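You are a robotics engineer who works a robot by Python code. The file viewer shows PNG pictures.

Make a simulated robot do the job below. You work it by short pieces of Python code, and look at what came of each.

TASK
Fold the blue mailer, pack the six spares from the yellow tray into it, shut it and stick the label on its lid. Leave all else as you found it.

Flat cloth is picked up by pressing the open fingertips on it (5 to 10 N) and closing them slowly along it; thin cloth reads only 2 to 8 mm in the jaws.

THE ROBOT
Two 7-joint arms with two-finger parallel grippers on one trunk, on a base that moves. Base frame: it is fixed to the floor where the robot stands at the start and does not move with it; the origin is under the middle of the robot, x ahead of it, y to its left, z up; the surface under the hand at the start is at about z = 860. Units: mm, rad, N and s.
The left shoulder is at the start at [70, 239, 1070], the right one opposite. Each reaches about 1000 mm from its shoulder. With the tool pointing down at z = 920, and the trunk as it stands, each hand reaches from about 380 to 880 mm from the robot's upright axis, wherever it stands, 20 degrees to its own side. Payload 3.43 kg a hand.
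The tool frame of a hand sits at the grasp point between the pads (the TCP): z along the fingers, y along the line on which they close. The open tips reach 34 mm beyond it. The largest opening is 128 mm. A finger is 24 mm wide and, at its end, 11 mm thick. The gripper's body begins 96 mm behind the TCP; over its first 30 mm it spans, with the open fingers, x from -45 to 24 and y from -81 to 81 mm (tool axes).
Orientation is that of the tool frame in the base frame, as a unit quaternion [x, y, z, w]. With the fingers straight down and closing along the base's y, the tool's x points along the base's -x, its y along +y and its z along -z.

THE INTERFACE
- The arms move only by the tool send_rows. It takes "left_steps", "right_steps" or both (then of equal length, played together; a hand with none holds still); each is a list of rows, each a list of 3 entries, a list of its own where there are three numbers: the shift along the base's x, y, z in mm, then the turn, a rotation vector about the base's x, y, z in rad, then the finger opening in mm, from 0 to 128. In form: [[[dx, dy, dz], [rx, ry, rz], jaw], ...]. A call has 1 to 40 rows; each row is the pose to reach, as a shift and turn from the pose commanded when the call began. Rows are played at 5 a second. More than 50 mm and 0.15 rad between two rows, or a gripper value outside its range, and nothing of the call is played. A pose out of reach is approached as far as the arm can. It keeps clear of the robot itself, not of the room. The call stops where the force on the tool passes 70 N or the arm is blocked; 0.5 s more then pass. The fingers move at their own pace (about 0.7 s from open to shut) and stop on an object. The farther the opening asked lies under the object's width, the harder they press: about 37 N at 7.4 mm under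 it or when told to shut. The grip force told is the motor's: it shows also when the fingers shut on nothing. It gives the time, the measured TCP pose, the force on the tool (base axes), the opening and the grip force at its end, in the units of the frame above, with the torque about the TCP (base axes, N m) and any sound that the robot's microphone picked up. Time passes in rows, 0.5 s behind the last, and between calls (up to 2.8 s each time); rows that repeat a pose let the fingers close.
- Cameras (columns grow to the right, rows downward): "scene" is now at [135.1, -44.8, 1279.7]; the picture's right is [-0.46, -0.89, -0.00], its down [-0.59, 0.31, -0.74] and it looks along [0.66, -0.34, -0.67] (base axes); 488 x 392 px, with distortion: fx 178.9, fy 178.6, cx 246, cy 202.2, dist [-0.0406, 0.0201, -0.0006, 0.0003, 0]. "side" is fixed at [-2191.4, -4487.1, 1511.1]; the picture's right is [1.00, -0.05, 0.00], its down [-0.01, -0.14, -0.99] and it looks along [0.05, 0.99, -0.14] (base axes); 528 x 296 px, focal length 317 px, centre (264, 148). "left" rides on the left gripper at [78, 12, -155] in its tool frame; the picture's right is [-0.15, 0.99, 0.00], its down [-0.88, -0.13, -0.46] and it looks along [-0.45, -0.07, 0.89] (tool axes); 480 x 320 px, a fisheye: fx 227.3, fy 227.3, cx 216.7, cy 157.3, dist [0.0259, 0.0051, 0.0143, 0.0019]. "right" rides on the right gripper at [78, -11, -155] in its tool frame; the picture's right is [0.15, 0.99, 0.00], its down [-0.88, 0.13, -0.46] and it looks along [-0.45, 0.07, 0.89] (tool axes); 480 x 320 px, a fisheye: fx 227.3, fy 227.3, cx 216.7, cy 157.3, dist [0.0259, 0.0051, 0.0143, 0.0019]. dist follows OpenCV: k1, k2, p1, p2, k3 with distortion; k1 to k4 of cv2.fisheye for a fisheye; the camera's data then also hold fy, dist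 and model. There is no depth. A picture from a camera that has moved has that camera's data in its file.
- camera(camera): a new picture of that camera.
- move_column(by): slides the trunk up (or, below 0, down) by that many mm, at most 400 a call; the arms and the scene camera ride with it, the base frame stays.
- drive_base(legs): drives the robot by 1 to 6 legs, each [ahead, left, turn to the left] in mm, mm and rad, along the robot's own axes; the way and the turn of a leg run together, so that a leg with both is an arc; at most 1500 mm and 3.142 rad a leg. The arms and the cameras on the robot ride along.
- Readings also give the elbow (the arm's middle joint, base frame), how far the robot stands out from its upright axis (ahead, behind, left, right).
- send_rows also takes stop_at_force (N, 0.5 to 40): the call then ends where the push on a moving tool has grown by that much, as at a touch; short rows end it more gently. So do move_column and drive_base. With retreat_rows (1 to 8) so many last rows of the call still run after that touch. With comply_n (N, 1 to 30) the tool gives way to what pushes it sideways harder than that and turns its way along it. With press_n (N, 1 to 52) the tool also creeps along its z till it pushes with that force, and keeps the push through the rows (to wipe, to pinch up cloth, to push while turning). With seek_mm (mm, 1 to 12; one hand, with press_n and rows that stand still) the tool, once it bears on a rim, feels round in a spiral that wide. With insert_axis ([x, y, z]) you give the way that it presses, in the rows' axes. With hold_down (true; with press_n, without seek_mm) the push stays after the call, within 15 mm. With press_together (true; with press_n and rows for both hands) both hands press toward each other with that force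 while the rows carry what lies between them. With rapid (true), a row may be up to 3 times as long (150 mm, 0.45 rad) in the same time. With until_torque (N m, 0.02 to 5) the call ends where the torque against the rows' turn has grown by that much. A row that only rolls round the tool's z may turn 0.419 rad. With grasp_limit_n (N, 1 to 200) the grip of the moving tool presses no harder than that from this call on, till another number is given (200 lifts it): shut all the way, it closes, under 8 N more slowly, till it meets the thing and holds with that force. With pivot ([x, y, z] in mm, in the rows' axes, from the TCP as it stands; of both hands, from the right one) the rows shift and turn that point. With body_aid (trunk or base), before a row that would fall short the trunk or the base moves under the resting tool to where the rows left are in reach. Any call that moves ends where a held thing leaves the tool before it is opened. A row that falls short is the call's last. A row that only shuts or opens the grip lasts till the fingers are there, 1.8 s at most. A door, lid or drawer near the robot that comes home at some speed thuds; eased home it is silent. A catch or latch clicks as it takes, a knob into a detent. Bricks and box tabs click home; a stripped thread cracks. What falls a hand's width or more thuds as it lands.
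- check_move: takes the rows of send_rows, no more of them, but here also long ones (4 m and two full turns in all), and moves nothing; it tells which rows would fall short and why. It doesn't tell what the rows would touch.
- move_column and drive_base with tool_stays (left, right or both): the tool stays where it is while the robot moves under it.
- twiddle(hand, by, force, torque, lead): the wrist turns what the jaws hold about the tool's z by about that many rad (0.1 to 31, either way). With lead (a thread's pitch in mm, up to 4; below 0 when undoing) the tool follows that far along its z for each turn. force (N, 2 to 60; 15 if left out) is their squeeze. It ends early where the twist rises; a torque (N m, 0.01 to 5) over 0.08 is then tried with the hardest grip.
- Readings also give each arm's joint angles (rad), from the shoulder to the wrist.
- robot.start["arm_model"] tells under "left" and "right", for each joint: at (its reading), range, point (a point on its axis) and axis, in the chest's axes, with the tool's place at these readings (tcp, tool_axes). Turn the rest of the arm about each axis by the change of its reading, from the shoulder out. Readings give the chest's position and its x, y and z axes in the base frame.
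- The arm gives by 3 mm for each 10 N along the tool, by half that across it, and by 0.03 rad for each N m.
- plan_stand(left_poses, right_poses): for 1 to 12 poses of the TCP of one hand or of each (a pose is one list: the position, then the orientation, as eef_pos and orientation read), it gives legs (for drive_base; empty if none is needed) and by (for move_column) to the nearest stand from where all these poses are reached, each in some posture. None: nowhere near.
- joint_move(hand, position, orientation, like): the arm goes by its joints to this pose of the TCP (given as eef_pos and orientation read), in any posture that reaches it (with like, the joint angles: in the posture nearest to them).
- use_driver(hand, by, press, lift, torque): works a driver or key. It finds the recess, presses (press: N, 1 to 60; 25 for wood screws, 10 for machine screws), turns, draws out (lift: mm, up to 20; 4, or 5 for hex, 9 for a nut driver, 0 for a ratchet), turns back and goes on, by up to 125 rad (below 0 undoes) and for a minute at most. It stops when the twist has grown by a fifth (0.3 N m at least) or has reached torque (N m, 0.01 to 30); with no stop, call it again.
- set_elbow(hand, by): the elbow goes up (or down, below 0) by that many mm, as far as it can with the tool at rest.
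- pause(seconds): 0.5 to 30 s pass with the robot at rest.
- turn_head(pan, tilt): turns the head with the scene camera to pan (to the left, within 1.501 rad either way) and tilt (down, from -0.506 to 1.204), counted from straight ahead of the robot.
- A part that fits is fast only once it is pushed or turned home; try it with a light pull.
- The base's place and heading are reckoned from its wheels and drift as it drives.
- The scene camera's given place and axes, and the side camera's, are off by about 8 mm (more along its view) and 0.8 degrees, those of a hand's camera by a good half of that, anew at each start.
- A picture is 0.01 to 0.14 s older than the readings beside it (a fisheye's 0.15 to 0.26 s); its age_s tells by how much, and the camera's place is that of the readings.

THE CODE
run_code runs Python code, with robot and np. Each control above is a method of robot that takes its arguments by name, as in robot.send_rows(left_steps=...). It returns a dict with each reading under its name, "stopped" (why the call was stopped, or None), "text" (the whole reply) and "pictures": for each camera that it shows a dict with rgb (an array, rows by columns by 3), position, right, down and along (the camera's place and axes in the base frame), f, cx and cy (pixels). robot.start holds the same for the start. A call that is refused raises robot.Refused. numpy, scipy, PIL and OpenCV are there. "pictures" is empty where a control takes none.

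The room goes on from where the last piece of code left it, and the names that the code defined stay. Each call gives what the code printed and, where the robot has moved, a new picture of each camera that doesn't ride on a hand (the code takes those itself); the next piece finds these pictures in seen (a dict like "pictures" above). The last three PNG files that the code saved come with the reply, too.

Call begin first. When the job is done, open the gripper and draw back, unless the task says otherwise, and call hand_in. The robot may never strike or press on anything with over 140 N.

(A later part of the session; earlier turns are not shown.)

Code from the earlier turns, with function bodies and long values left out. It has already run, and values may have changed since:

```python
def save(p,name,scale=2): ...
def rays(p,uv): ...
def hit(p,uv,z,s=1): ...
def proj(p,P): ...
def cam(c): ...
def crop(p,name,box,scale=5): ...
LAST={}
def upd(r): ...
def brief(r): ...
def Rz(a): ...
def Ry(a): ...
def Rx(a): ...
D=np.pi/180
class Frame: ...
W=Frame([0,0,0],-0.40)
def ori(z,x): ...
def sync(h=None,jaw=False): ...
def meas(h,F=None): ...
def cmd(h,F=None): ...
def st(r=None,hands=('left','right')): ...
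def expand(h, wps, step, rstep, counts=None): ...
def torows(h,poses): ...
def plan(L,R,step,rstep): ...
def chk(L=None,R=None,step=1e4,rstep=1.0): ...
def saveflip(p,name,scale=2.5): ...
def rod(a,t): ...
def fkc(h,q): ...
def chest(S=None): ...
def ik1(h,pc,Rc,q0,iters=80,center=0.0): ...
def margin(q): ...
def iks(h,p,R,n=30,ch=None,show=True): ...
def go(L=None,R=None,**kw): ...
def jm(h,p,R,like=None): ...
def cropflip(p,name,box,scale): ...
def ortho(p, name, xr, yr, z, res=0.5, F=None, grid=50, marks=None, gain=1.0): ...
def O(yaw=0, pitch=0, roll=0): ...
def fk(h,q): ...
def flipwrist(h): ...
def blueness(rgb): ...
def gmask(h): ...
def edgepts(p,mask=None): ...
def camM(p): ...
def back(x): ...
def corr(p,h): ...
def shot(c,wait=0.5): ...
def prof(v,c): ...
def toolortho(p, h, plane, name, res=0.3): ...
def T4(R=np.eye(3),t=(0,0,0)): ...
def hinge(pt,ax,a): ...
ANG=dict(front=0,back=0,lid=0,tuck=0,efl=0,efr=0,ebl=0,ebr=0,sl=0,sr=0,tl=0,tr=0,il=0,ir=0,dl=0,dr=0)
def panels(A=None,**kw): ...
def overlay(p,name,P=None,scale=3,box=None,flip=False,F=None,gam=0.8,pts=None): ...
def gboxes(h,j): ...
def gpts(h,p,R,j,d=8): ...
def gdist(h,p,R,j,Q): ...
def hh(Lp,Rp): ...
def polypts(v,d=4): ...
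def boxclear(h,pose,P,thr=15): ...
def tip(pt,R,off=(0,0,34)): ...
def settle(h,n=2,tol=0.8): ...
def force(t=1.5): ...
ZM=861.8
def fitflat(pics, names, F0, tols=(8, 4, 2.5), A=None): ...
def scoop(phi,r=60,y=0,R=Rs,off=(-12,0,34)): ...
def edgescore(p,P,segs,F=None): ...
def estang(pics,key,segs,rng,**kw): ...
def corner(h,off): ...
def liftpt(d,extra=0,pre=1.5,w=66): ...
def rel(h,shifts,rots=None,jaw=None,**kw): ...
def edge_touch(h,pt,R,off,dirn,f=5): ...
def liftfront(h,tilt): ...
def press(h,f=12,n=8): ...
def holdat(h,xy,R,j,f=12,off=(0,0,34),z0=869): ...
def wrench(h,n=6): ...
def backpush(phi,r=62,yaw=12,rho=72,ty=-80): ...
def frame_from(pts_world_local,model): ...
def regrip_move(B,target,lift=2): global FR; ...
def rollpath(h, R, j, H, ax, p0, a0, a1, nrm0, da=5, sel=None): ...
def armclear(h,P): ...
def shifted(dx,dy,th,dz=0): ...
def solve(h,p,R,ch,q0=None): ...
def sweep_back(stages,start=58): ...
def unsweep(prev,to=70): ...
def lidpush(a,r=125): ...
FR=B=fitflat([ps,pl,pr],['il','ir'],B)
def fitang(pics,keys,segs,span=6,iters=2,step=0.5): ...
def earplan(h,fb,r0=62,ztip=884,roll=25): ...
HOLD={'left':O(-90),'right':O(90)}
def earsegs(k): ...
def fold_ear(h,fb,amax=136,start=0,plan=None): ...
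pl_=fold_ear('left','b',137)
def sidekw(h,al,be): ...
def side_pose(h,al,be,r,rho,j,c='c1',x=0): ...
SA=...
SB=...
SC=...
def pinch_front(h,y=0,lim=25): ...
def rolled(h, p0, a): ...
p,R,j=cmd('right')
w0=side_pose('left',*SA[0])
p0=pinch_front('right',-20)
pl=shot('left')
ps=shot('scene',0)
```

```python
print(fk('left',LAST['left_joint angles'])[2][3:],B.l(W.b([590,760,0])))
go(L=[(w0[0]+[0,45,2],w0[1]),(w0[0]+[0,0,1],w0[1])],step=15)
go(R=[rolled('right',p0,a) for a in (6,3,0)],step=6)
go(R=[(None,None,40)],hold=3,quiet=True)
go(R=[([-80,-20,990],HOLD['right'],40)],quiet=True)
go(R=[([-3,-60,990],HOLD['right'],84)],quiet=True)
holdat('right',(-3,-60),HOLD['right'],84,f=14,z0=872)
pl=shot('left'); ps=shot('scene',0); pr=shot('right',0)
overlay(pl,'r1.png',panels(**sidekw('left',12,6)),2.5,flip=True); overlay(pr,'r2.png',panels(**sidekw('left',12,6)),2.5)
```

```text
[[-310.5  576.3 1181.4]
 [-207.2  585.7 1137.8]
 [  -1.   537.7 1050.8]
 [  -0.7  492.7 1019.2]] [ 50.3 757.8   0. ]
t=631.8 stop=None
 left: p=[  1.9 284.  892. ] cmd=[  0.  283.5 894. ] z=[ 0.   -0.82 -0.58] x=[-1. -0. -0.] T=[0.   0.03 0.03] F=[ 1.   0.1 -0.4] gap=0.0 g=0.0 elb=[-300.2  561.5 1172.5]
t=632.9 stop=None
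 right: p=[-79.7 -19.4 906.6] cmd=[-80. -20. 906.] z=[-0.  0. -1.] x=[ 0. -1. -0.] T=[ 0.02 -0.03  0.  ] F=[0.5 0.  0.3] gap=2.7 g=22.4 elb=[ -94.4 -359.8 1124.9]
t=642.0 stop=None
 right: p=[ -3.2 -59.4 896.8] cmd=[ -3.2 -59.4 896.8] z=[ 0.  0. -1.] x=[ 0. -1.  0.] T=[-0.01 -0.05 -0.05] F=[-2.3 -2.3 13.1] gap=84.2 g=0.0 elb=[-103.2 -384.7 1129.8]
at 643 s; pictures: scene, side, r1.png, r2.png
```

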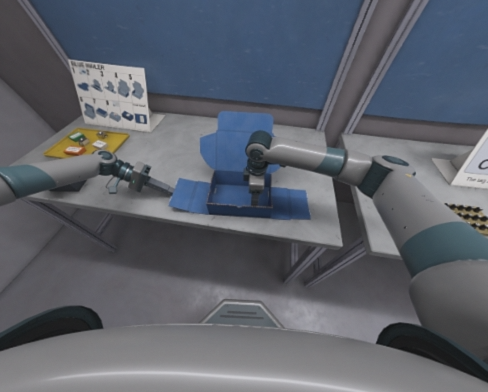

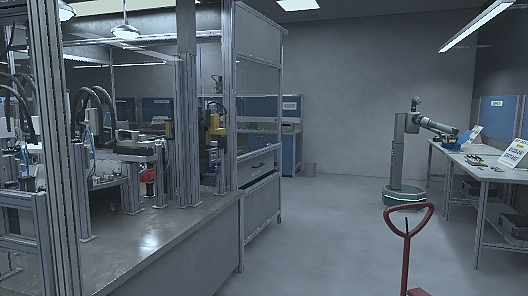

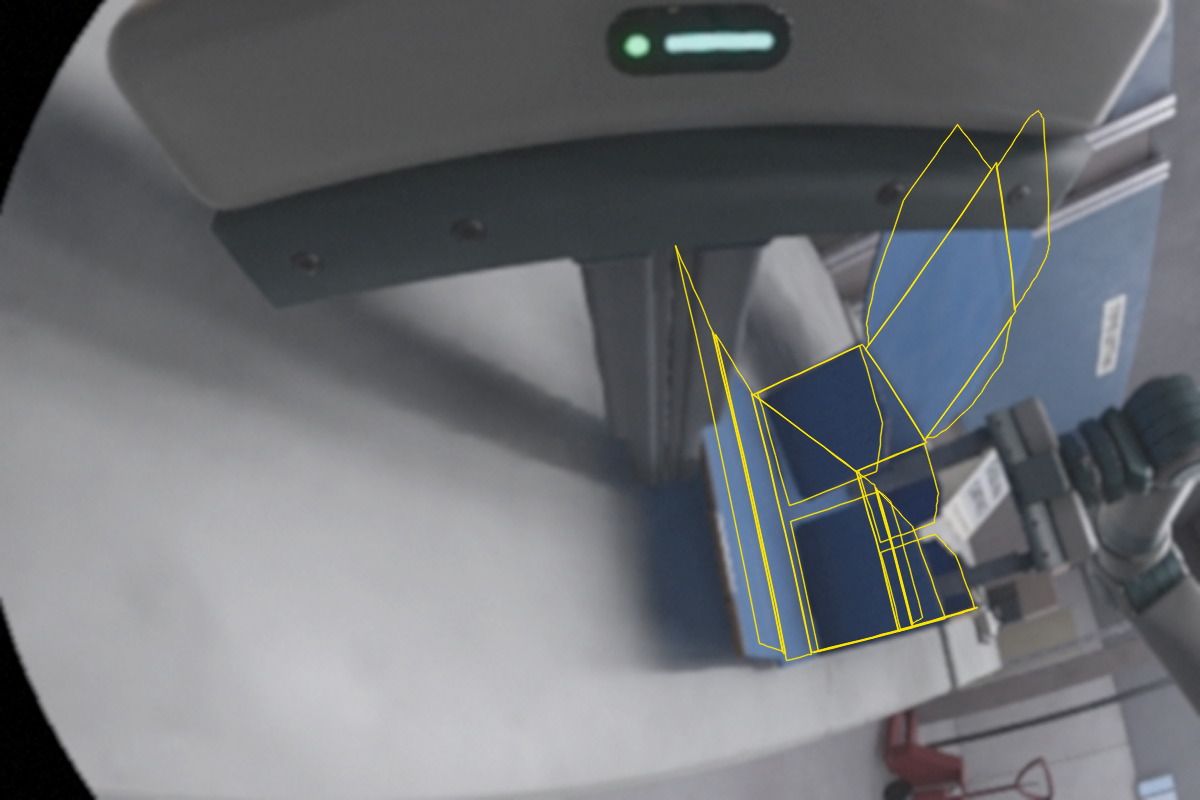

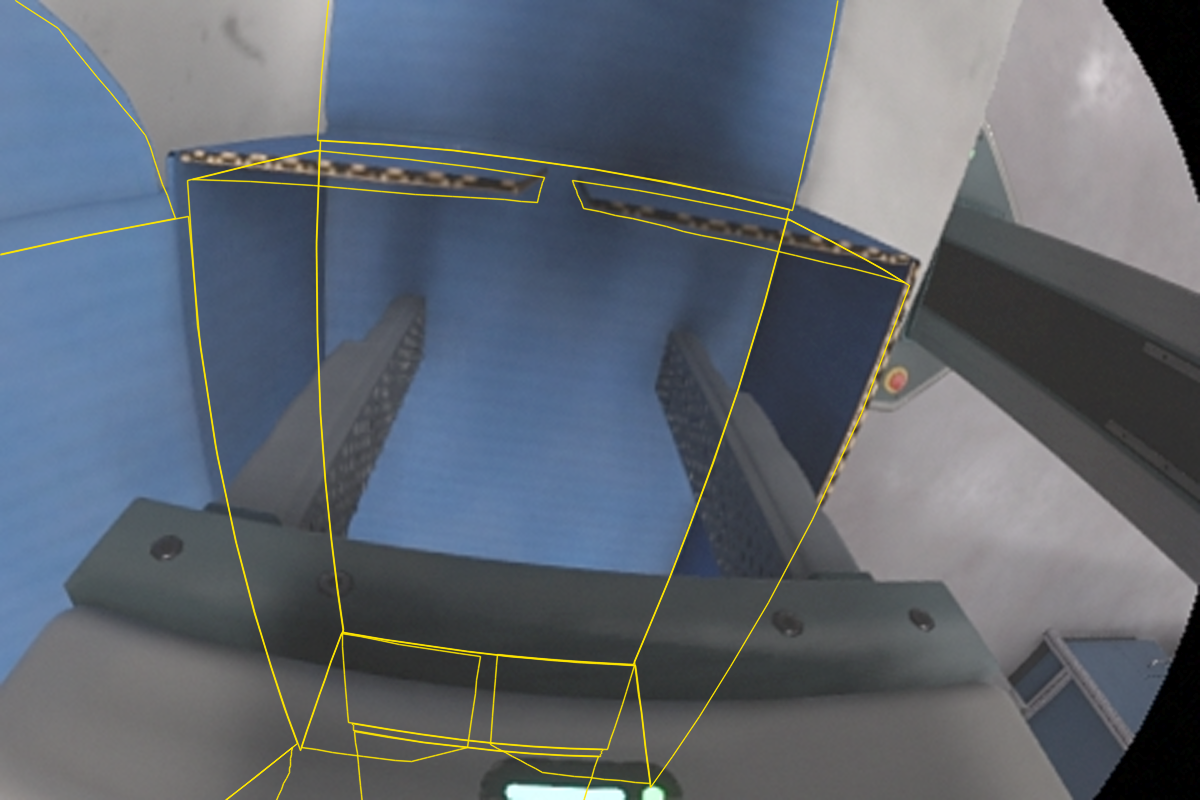

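```python
B1=fitflat([ps,pr],['ir'],B); fitflat([ps],['ir'],B); fitflat([pr],['ir'],B)
FR=B=Frame(B.b([0,-2,0]),B.yaw)
def run_side(h,seq,step=12,**kw):
    r=go(**{h[0].upper():[side_pose(h,*w) for w in seq]},step=step,quiet=True,**kw)
    f=force(0.6); print(seq[-1][:2],r['stopped'],f,meas(h)[0]-cmd(h)[0],LAST[h+'_finger_gap'],[l for l in r['text'].split('\n') if 'sound' in l.lower() or 'click' in l.lower()])
    return r
run_side('left',SA[1:5]); run_side('left',SA[5:8]); run_side('left',SA[8:])
pl=shot('left'); ps=shot('scene',0)
overlay(pl,'r1.png',panels(**sidekw('left',90,26)),2.5,flip=True); overlay(ps,'r2.png',panels(**sidekw('left',90,26)),6,box=(140,100,340,240))
```

```text
shift [ 2.15 -6.5  -0.52] 38 0.74623177945581
shift [ 2.15 -6.5  -0.52] 38 0.74623177945581
numpy/_core/_methods.py:222: RuntimeWarning: Degrees of freedom <= 0 for slice
  ret = _var(a, axis=axis, dtype=dtype, out=out, ddof=ddof,
numpy/_core/_methods.py:180: RuntimeWarning: invalid value encountered in divide
  arrmean = um.true_divide(arrmean, div, out=arrmean,
numpy/_core/_methods.py:214: RuntimeWarning: invalid value encountered in scalar divide
  ret = ret.dtype.type(ret / rcount)
shift [0. 0. 0.] 0 nan
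(40, 24) None {'left': array([-0.1,  0.8, -0.6]), 'right': array([-2.2, -1.8, 13.6])} [ 0.8  0.1 -1.8] 0.0 []
(70, 25) None {'left': array([-0.6,  0.9, -1.1]), 'right': array([-2.5, -1.8, 12.6])} [ 0.8  1.  -2. ] 0.0 []
(90, 26) None {'left': array([ 0.8,  2. , -0.5]), 'right': array([-2.4, -1.9, 13.5])} [ 1.2  1.5 -2.2] 0.0 []
at 650 s; pictures: scene, side, r1.png, r2.png
```

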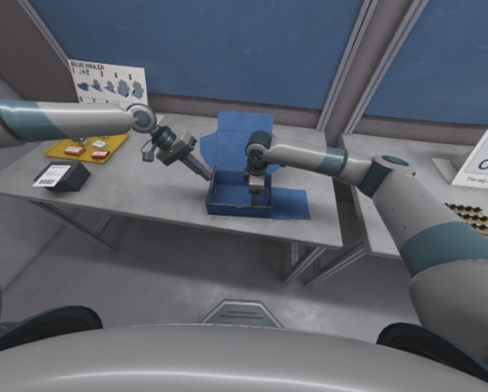

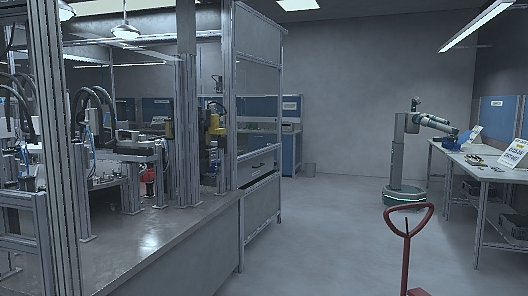

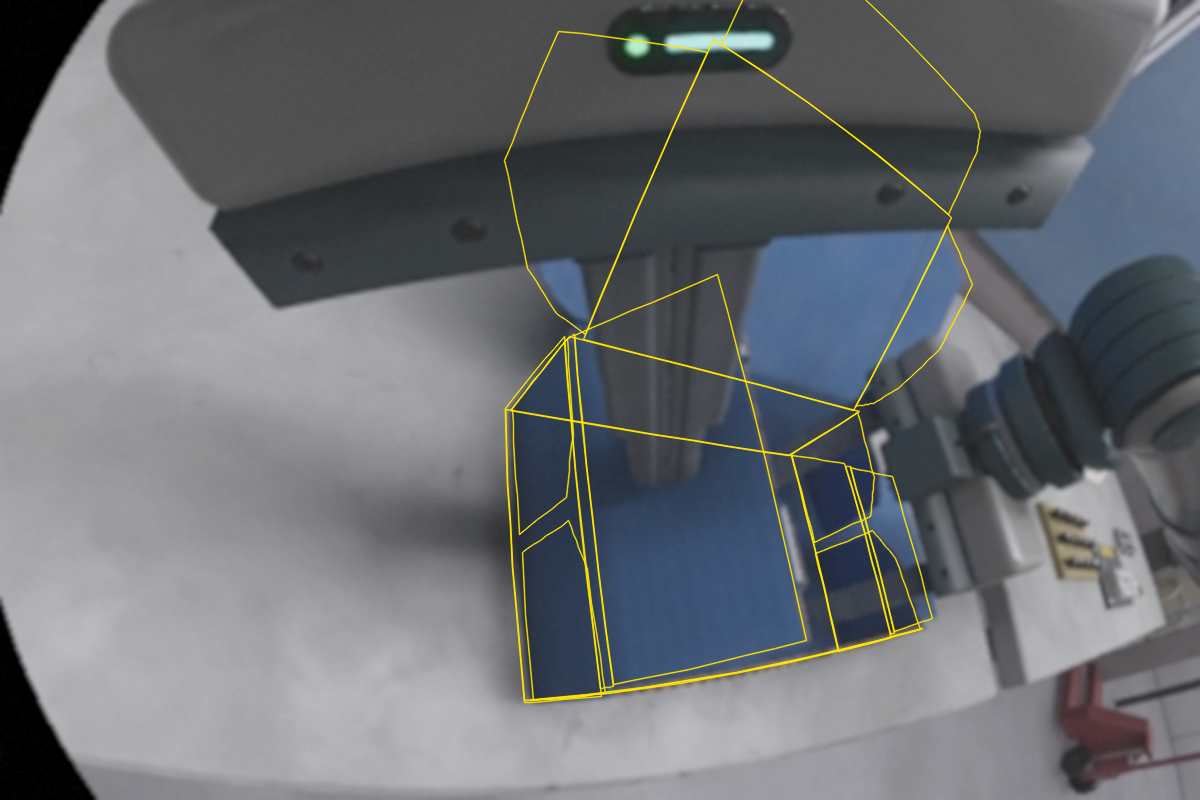

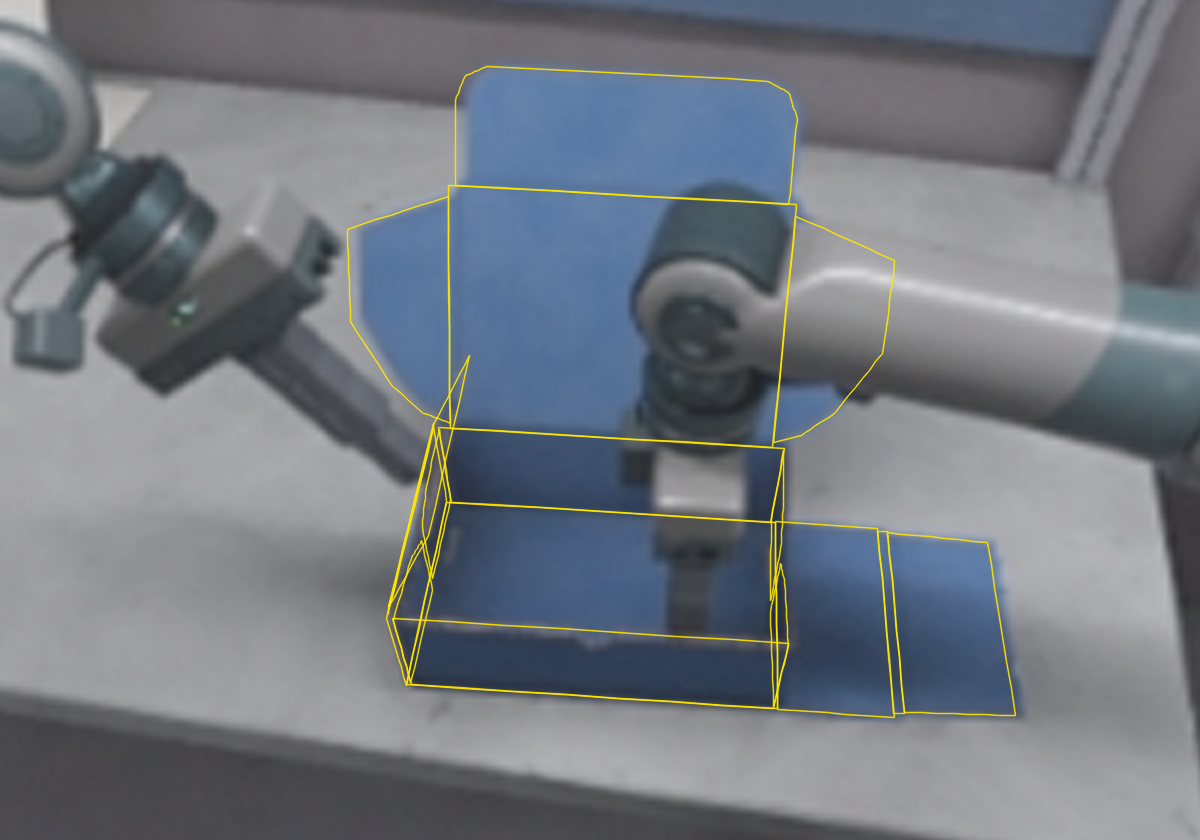

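```python
FR=B=Frame(B.b([0.5,-1.5,0]),B.yaw-0.3*D)
run_side('left',SB[:4],step=8); run_side('left',SB[4:]+SC[:2],step=8)
pl=shot('left'); ps=shot('scene',0)
overlay(pl,'r1.png',panels(**sidekw('left',90,98)),2.5,flip=True); overlay(ps,'r2.png',None,6,box=(140,100,340,240))
```

```text
(90, 58) None {'left': array([-0.1, -0.7,  2.6]), 'right': array([ 0.8, -1. , 14.7])} [ 1.6 -0.7 -0.1] 40.1 []
(90, 98) None {'left': array([-0.8, -0.4,  2.2]), 'right': array([ 0.8, -0.2, 14. ])} [ 1.2  0.8 -1.5] 60.4 []
at 655 s; pictures: scene, side, r1.png, r2.png
```

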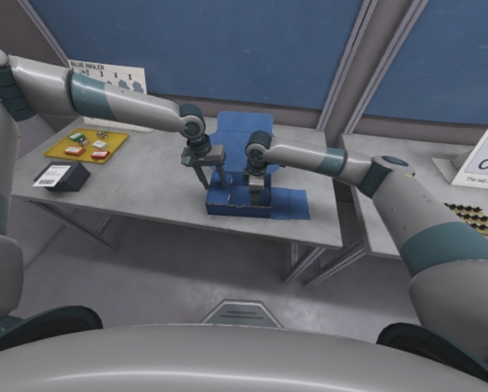

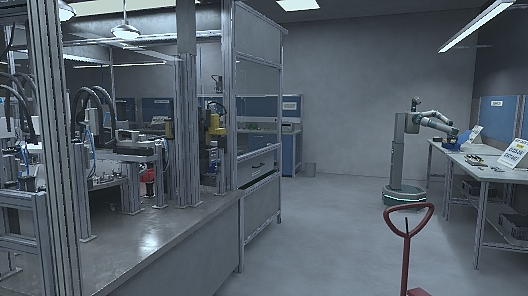

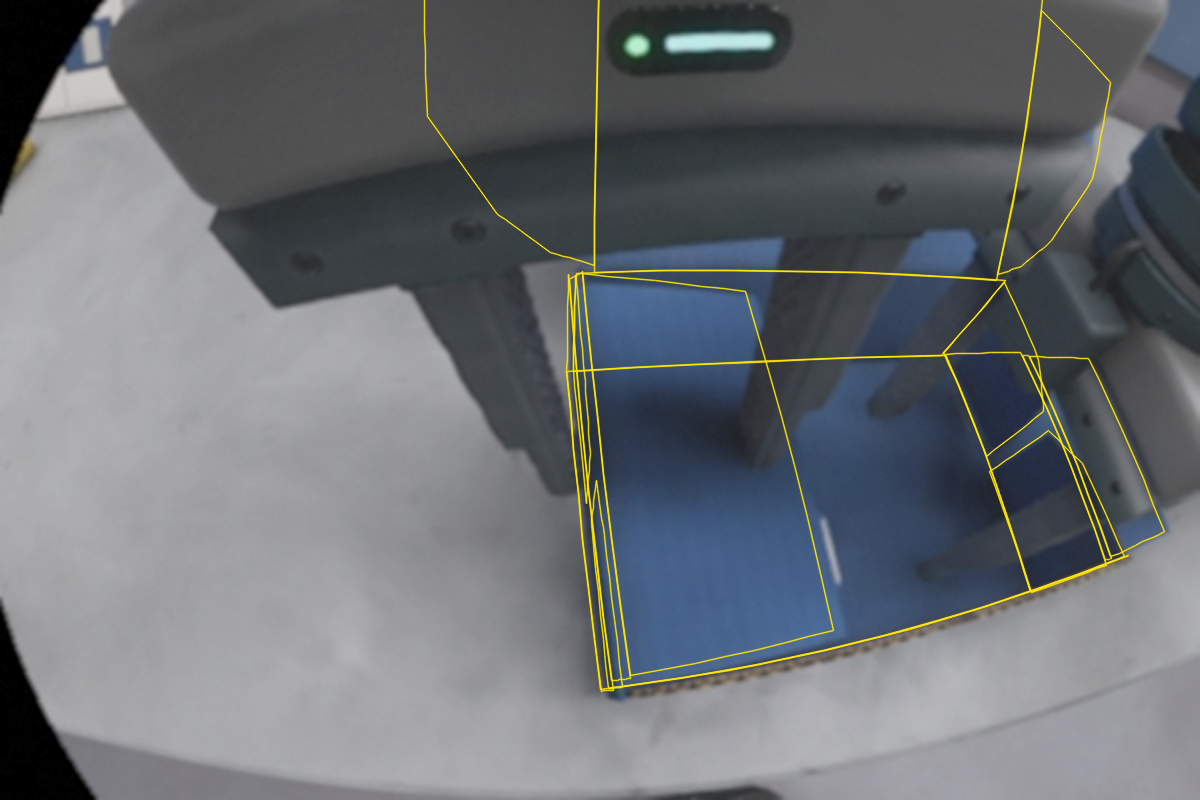

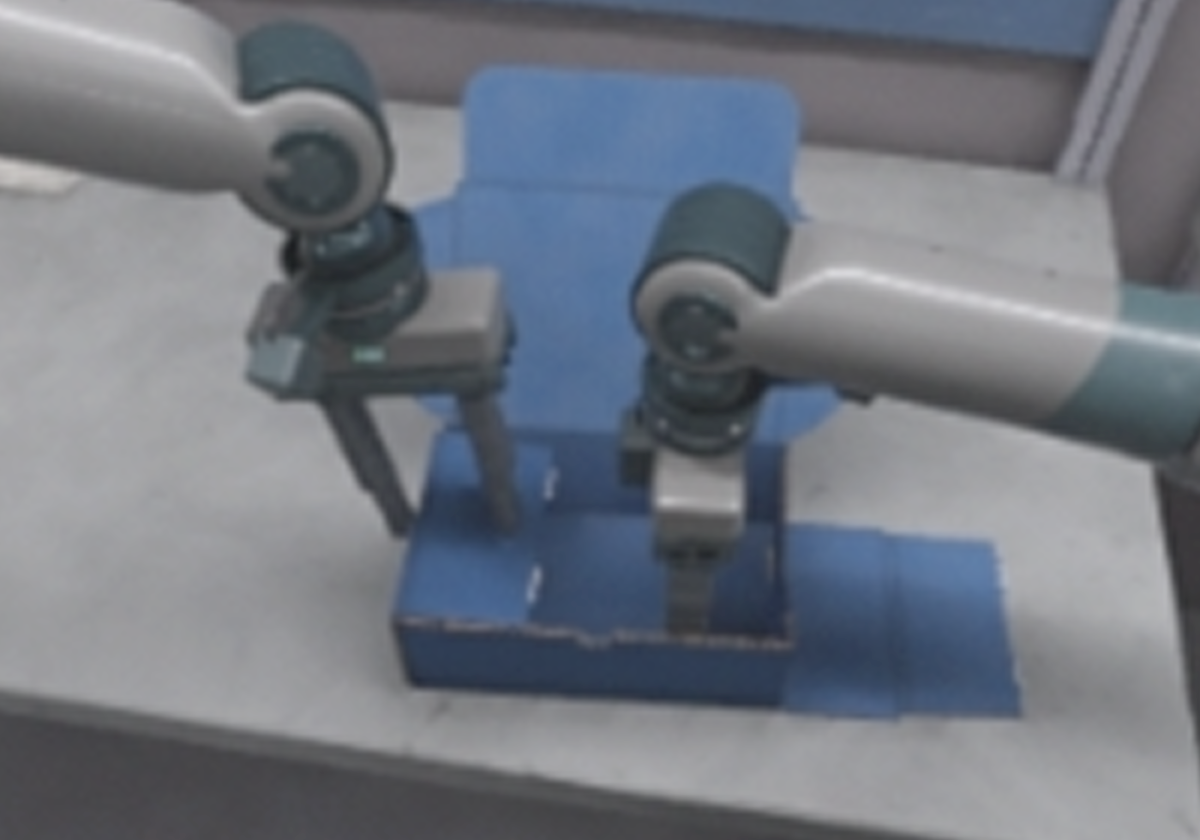

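```python
FR=B=Frame(B.b([0,-1.2,0]),B.yaw)
run_side('left',SC[2:5],step=6); run_side('left',SC[5:8],step=6); r=run_side('left',SC[8:],step=6)
print(LAST['left_grip_force'])
pl=shot('left'); ps=shot('scene',0)
overlay(pl,'r1.png',None,2.5,flip=True); overlay(ps,'r2.png',None,6,box=(140,100,340,240))
```

```text
(90, 130) None {'left': array([-0.4,  0.1,  2.7]), 'right': array([ 0.6, -0.2, 14.1])} [ 2.6 -1.1 -0.8] 48.5 []
(90, 156) None {'left': array([ 0.9, -1.9,  1.7]), 'right': array([ 0.2, -0.1, 14.5])} [ 2.8 -1.4  1.2] 30.6 []
(90, 170) None {'left': array([-1.5, -3.6, 10.3]), 'right': array([ 1.4,  0.1, 13.8])} [ 1.9 -2.2  2.6] 22.8 []
16.3
at 661 s; pictures: scene, side, r1.png, r2.png
```

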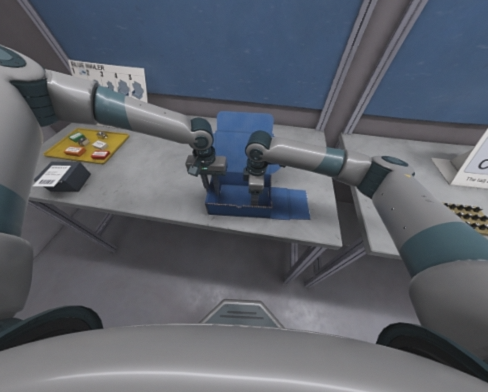

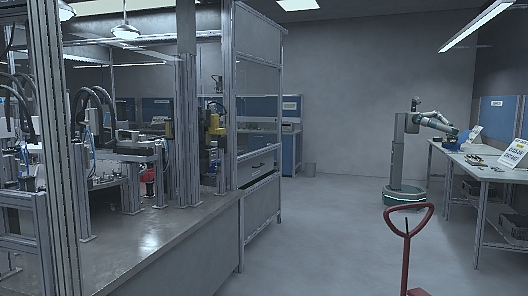

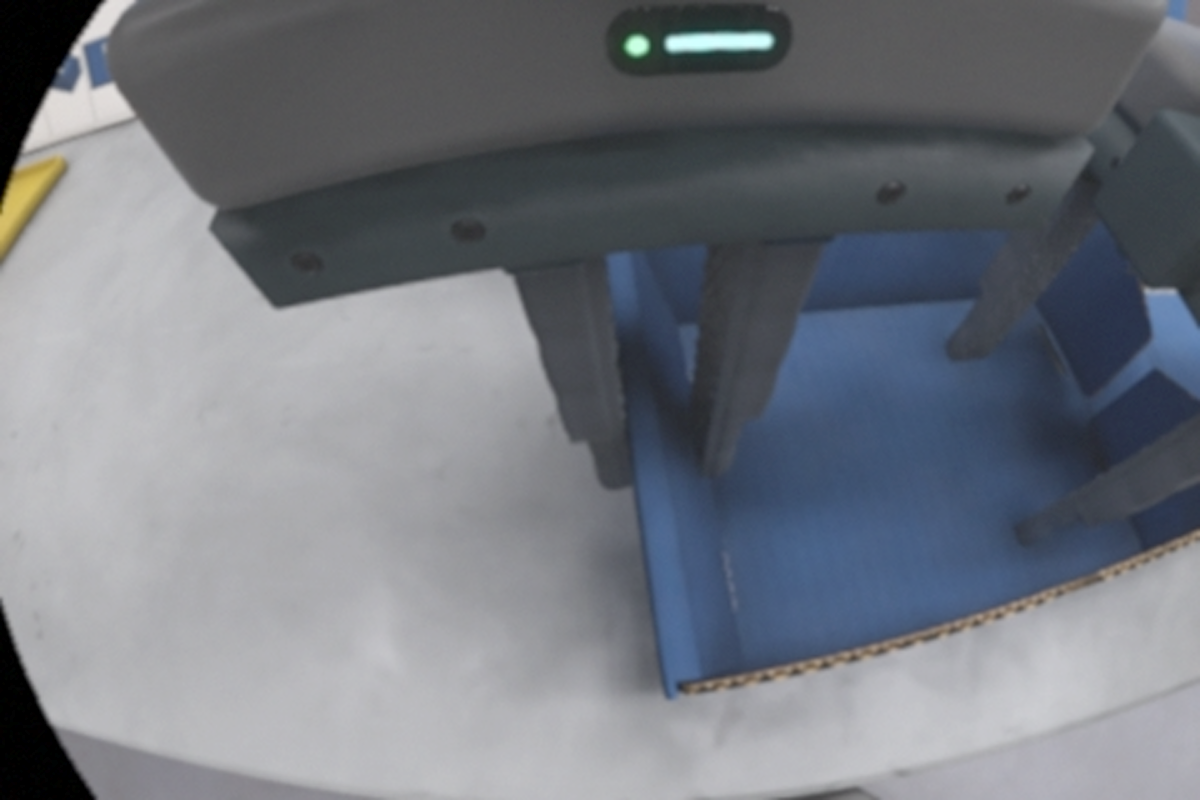

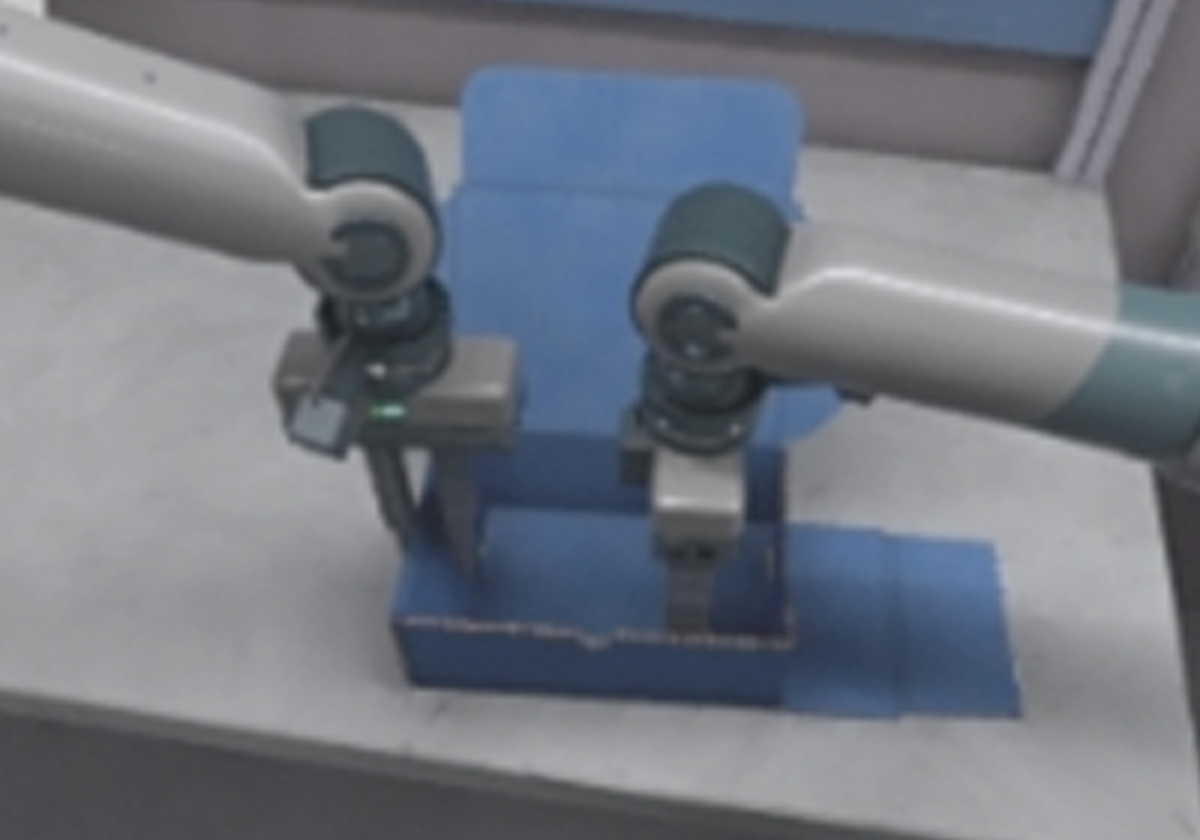

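```python
def sounds(r): return [l for l in r['text'].split('\n') if any(w in l.lower() for w in ('sound','click','heard','thud','crack'))]
p,R,j=cmd('left')
r=go(L=[(p+[0,0.5,3.5],R,j)],hold=2,grasp_limit_n=40); print(sounds(r))
r=go(L=[(p+[0,2,4],R,14)],hold=3); print(sounds(r))
r=go(L=[(p+[0,4.5,4],R,0)],hold=4); print(sounds(r)); print(force(0.6))
pl=shot('left'); overlay(pl,'r1.png',None,2.5,flip=True)
```

```text
t=661.2 stop=None
 left: p=[  2.  110.8 923.4] cmd=[  0.  113.5 924.2] z=[ 0.01 -0.02 -1.  ] x=[-1.   -0.   -0.01] T=[-0.48  0.05  0.03] F=[-1.  -4.9  3.1] gap=22.7 g=15.9 elb=[-125.8  391.6 1313. ]
[]
t=662.2 stop=None
 left: p=[  2.4 111.8 925.4] cmd=[  0.  115.  924.7] z=[ 0.   -0.02 -1.  ] x=[-1. -0. -0.] T=[-0.76 -0.01  0.1 ] F=[ 1.9 -5.   0.3] gap=19.7 g=27.7 elb=[-126.9  393.7 1312.1]
[]
t=663.3 stop=None
 left: p=[  1.4 114.1 924.2] cmd=[  0.  117.5 924.7] z=[ 0.   -0.02 -1.  ] x=[-1. -0. -0.] T=[-0.71  0.    0.26] F=[-0.6 -7.2  3.2] gap=15.4 g=29.4 elb=[-125.6  393.8 1316. ]
[]
{'left': array([-0.2, -5.8,  3.3]), 'right': array([-1.7,  0.8, 14.3])}
at 664 s; pictures: scene, side, r1.png
```

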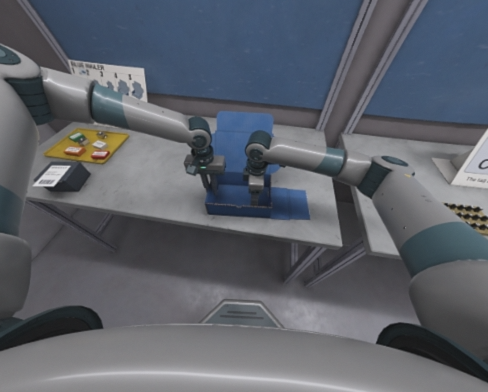

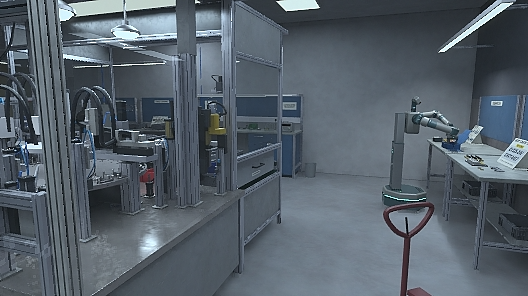

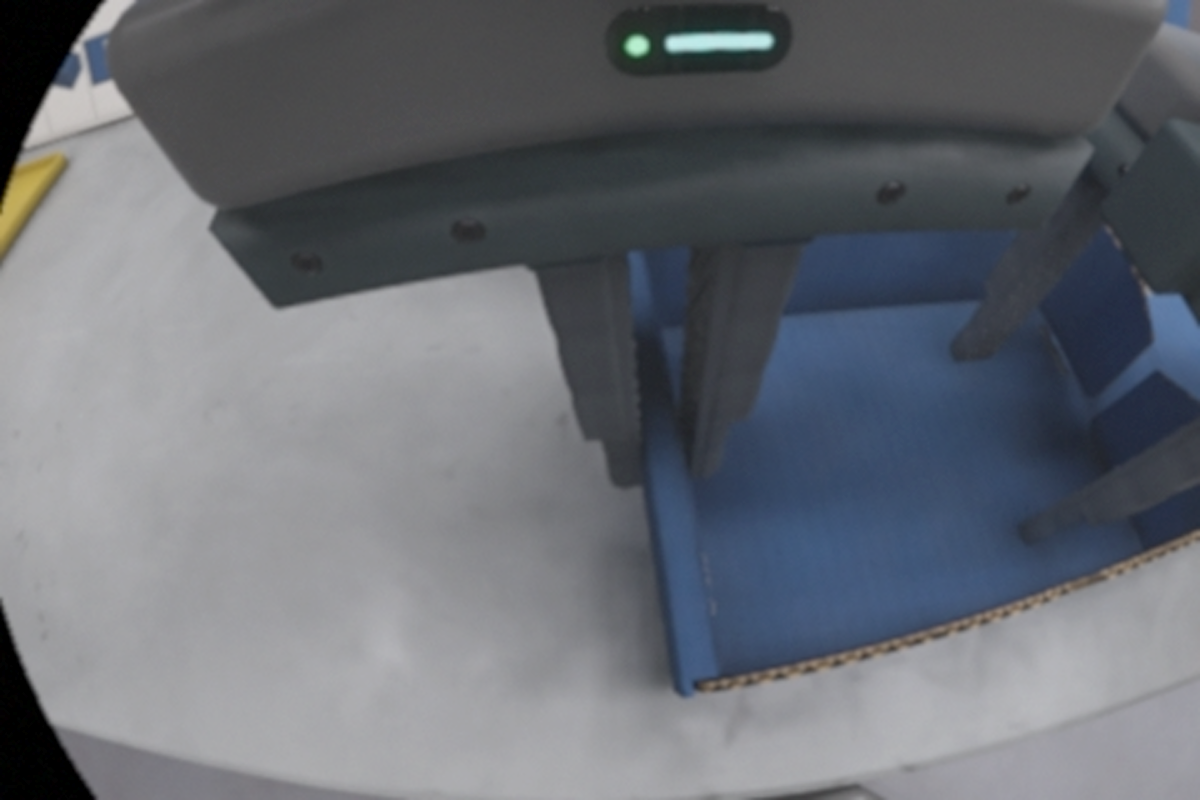

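```python
print(LAST['text'])
R=O(0)
r=go(L=[([0,112,924],R,26)],hold=3,grasp_limit_n=200); print(sounds(r))
pl=shot('left'); overlay(pl,'r1.png',None,2.5,flip=True)
```

```text
time: 664.4
left_eef_pos: [616.9, -140.3, 924.2]
left_orientation: [0.14, 0.99, -0.01, -0.002]
left_wrist_force: [-2.2, -5.4, 3.6]
left_mean force: [-1.98, -5.27, 3.13]
left_wrist_torque: [-0.59, 0.23, 0.25]
left_finger_gap: 14.9
left_grip_force: 27.4
left_joint angles: [1.745, 0.508, -2.11, 1.836, 1.613, -1.073, 1.248]
left_elbow: [572.4, 163.3, 1316.0]
right_eef_pos: [565.2, -301.3, 896.8]
right_orientation: [-0.605, 0.796, 0.001, 0.001]
right_wrist_force: [-1.4, 1.1, 15.0]
right_mean force: [-1.68, 1.34, 14.5]
right_still pressing with: 14
right_wrist_torque: [-0.01, -0.04, -0.04]
right_finger_gap: 84.5
right_grip_force: 0.1
right_joint angles: [1.23, 0.339, -1.457, 1.724, 1.251, -1.611, -0.192]
right_elbow: [383.1, -590.2, 1129.8]
trunk travel left (down, up): [-745.0, 195.0]
robot x, y, heading: [26.9, -132.3, -0.252]
stands out: [632.0, 299.0, 504.0, 417.0]
chest position: [27.2, -132.5, 1265.1]
chest axes: [[0.9679, -0.2513, -0.0028], [0.2513, 0.9679, 0.0002], [0.0027, -0.0009, 1.0]]
head pan, tilt: [0.031, 0.949]
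stops so far: 1, the hardest at 103 N
t=665.3 stop=None
 left: p=[  1.6 112.3 923.3] cmd=[  0. 112. 924.] z=[-0.  0. -1.] x=[-1. -0.  0.] T=[ 0.02  0.04 -0.02] F=[0.1 0.2 0.3] gap=25.7 g=0.1 elb=[-122.9  386.2 1313.4]
[]
at 666 s; pictures: scene, side, r1.png
```

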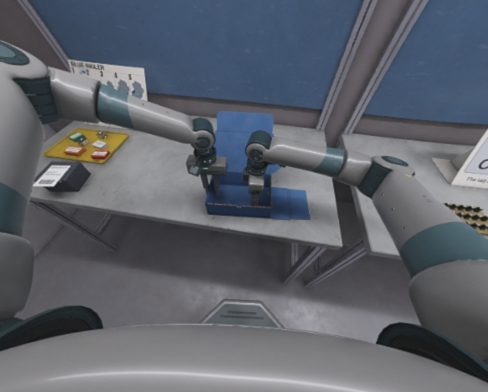

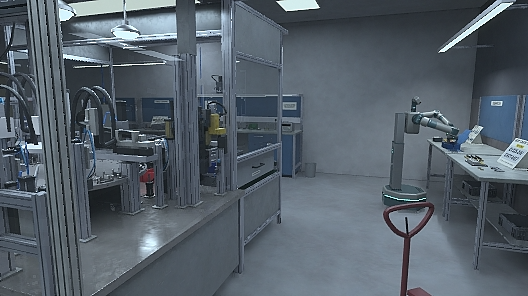

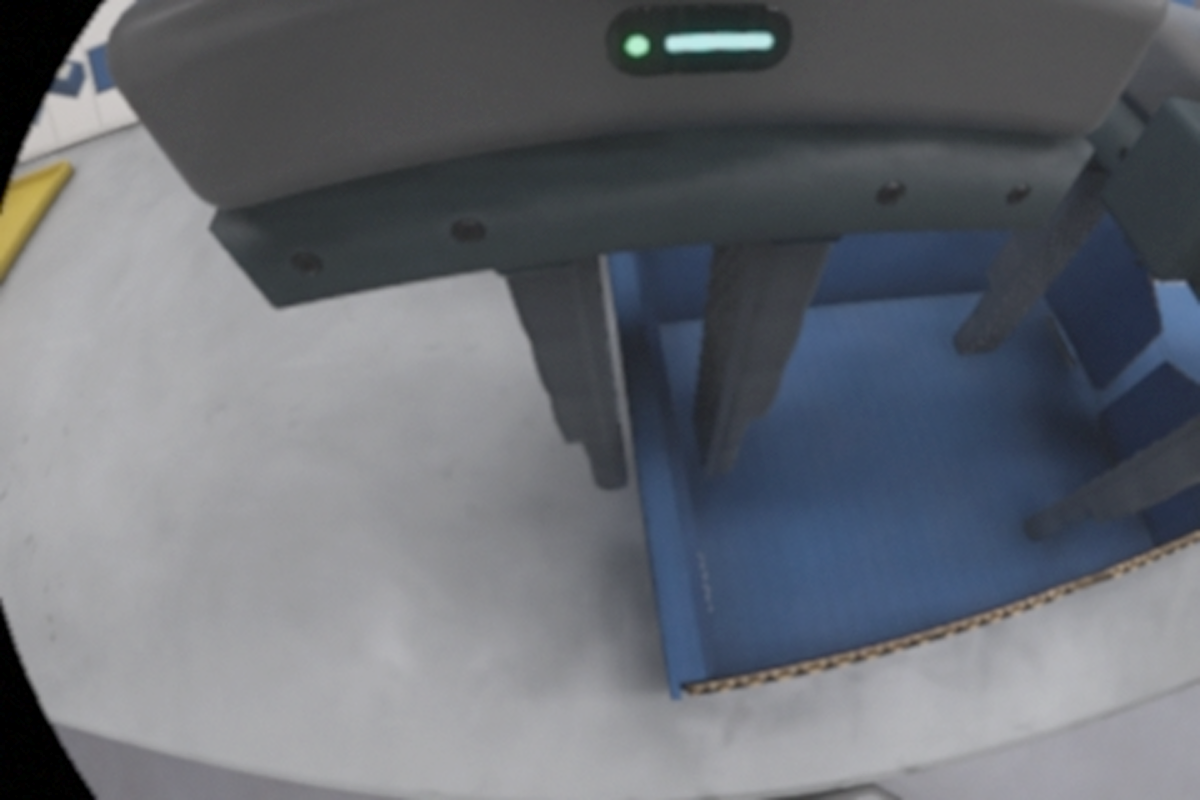

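```python
r=go(L=[([0,112,902],R,26)],step=5,stop_at_force=6); print(sounds(r))
r=go(L=[([0,114.5,902.5],R,16)],hold=2); print(sounds(r))
r=go(L=[([0,116.5,902.5],R,0)],hold=6); print(sounds(r)); print(force(1.5),LAST['left_finger_gap'],sounds(LAST))
pl=shot('left'); overlay(pl,'r1.png',None,2.5,flip=True)
```

```text
t=667.4 stop=None
 left: p=[  0.7 110.6 900.2] cmd=[  0. 112. 902.] z=[-0.    0.01 -1.  ] x=[-1. -0.  0.] T=[ 0.01 -0.02 -0.04] F=[ 0.2 -0.  -0.7] gap=25.7 g=0.1 elb=[-121.   380.5 1298.1]
[]
t=668.0 stop=None
 left: p=[  1.3 111.8 900. ] cmd=[ -0.  114.5 902.5] z=[-0. -0. -1.] x=[-1. -0.  0.] T=[-0.23  0.08  0.08] F=[-1.5 -1.9 -0.6] gap=17.3 g=5.9 elb=[-120.2  382.6 1298.9]
[]
t=669.5 stop=None
 left: p=[  3.1 115.9 900. ] cmd=[  0.  116.5 902.5] z=[ 0.  0. -1.] x=[-1. -0. -0.] T=[0.05 0.18 0.1 ] F=[ 2.1 -0.2  0.2] gap=8.4 g=37.4 elb=[-122.1  389.7 1301.8]
[]
{'left': array([ 1.6, -0.7,  0.1]), 'right': array([-1.6, -0.9, 15.1])} 8.4 []
at 672 s; pictures: scene, side, r1.png
```

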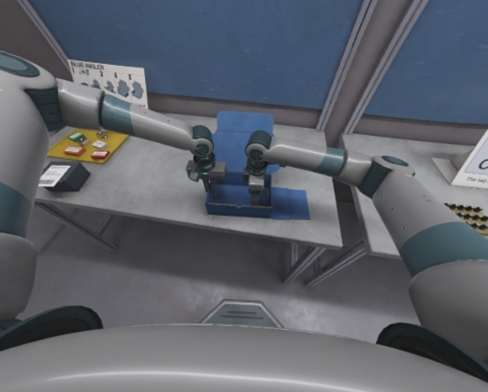

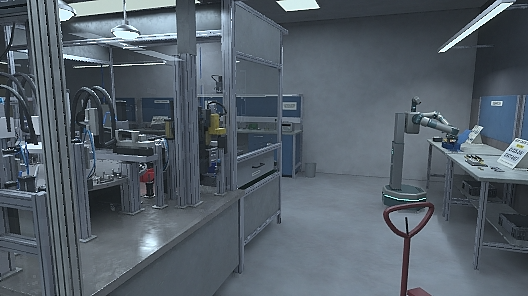

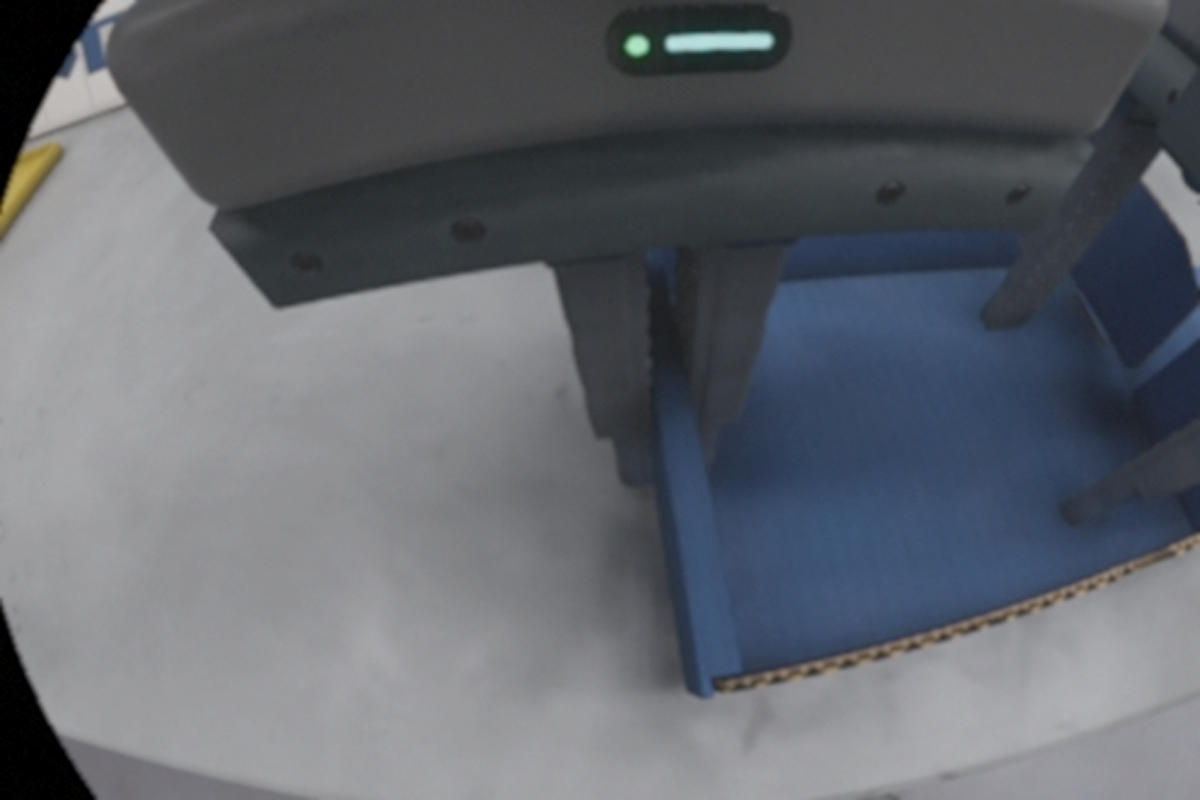

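```python
print(r['text'][-500:], r.keys())
r=go(L=[([0,116.5,902.5],R,30)],hold=3); print(sounds(r))
go(L=[([0,116.5,1000],R,30)],quiet=True)
p,Rr,j=cmd('right')
go(R=[(p+[0,0,8],Rr),(p+[0,0,105],Rr)],L=[([0,130,1020],R,30),([0,260,1050],R,30)],step=25,quiet=True)
go(R=[([0,20,975],O(90,0,12),128)],quiet=True)
pr=shot('right'); overlay(pr,'r1.png',None,5,box=(120,80,340,240),flip=True,gam=0.6)
overlay(pr,'r2.png',panels(**sidekw('left',90,180)),2.5,flip=True)
```

```text
ht_joint angles: [1.232, 0.34, -1.457, 1.726, 1.251, -1.613, -0.192]
right_elbow: [383.1, -590.2, 1129.8]
left joints allow a turn about the tool's z of: [4.189, -1.745]
trunk travel left (down, up): [-745.0, 195.0]
robot x, y, heading: [26.9, -132.3, -0.252]
stands out: [632.0, 299.0, 498.0, 417.0]
chest position: [28.3, -131.5, 1265.6]
chest axes: [[0.9679, -0.2513, -0.0035], [0.2513, 0.9679, -0.0003], [0.0035, -0.0006, 1.0]]
head pan, tilt: [0.031, 0.949]
stops so far: 1, the hardest at 103 N dict_keys(['stopped', 'text', 'time', 'left_eef_pos', 'left_orientation', 'left_wrist_force', 'left_mean force', 'left_wrist_torque', 'left_finger_gap', 'left_grip_force', 'left_joint angles', 'left_elbow', 'right_eef_pos', 'right_orientation', 'right_wrist_force', 'right_mean force', 'right_still pressing with', 'right_wrist_torque', 'right_finger_gap', 'right_grip_force', 'right_joint angles', 'right_elbow', "left joints allow a turn about the tool's z of", 'trunk travel left (down, up)', 'robot x, y, heading', 'stands out', 'chest position', 'chest axes', 'head pan, tilt', 'stops so far', 'pictures'])
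t=672.7 stop=None heard: click, click
 left: p=[  2.6 116.2 900.4] cmd=[  0.  116.5 902.5] z=[ 0.  0. -1.] x=[-1.    0.01 -0.  ] T=[-0.    0.04  0.01] F=[0.3 0.2 0.4] gap=29.5 g=0.1 elb=[-122.5  387.7 1298.6]
['heard: click, click']
at 678 s; pictures: scene, side, r1.png, r2.png
```

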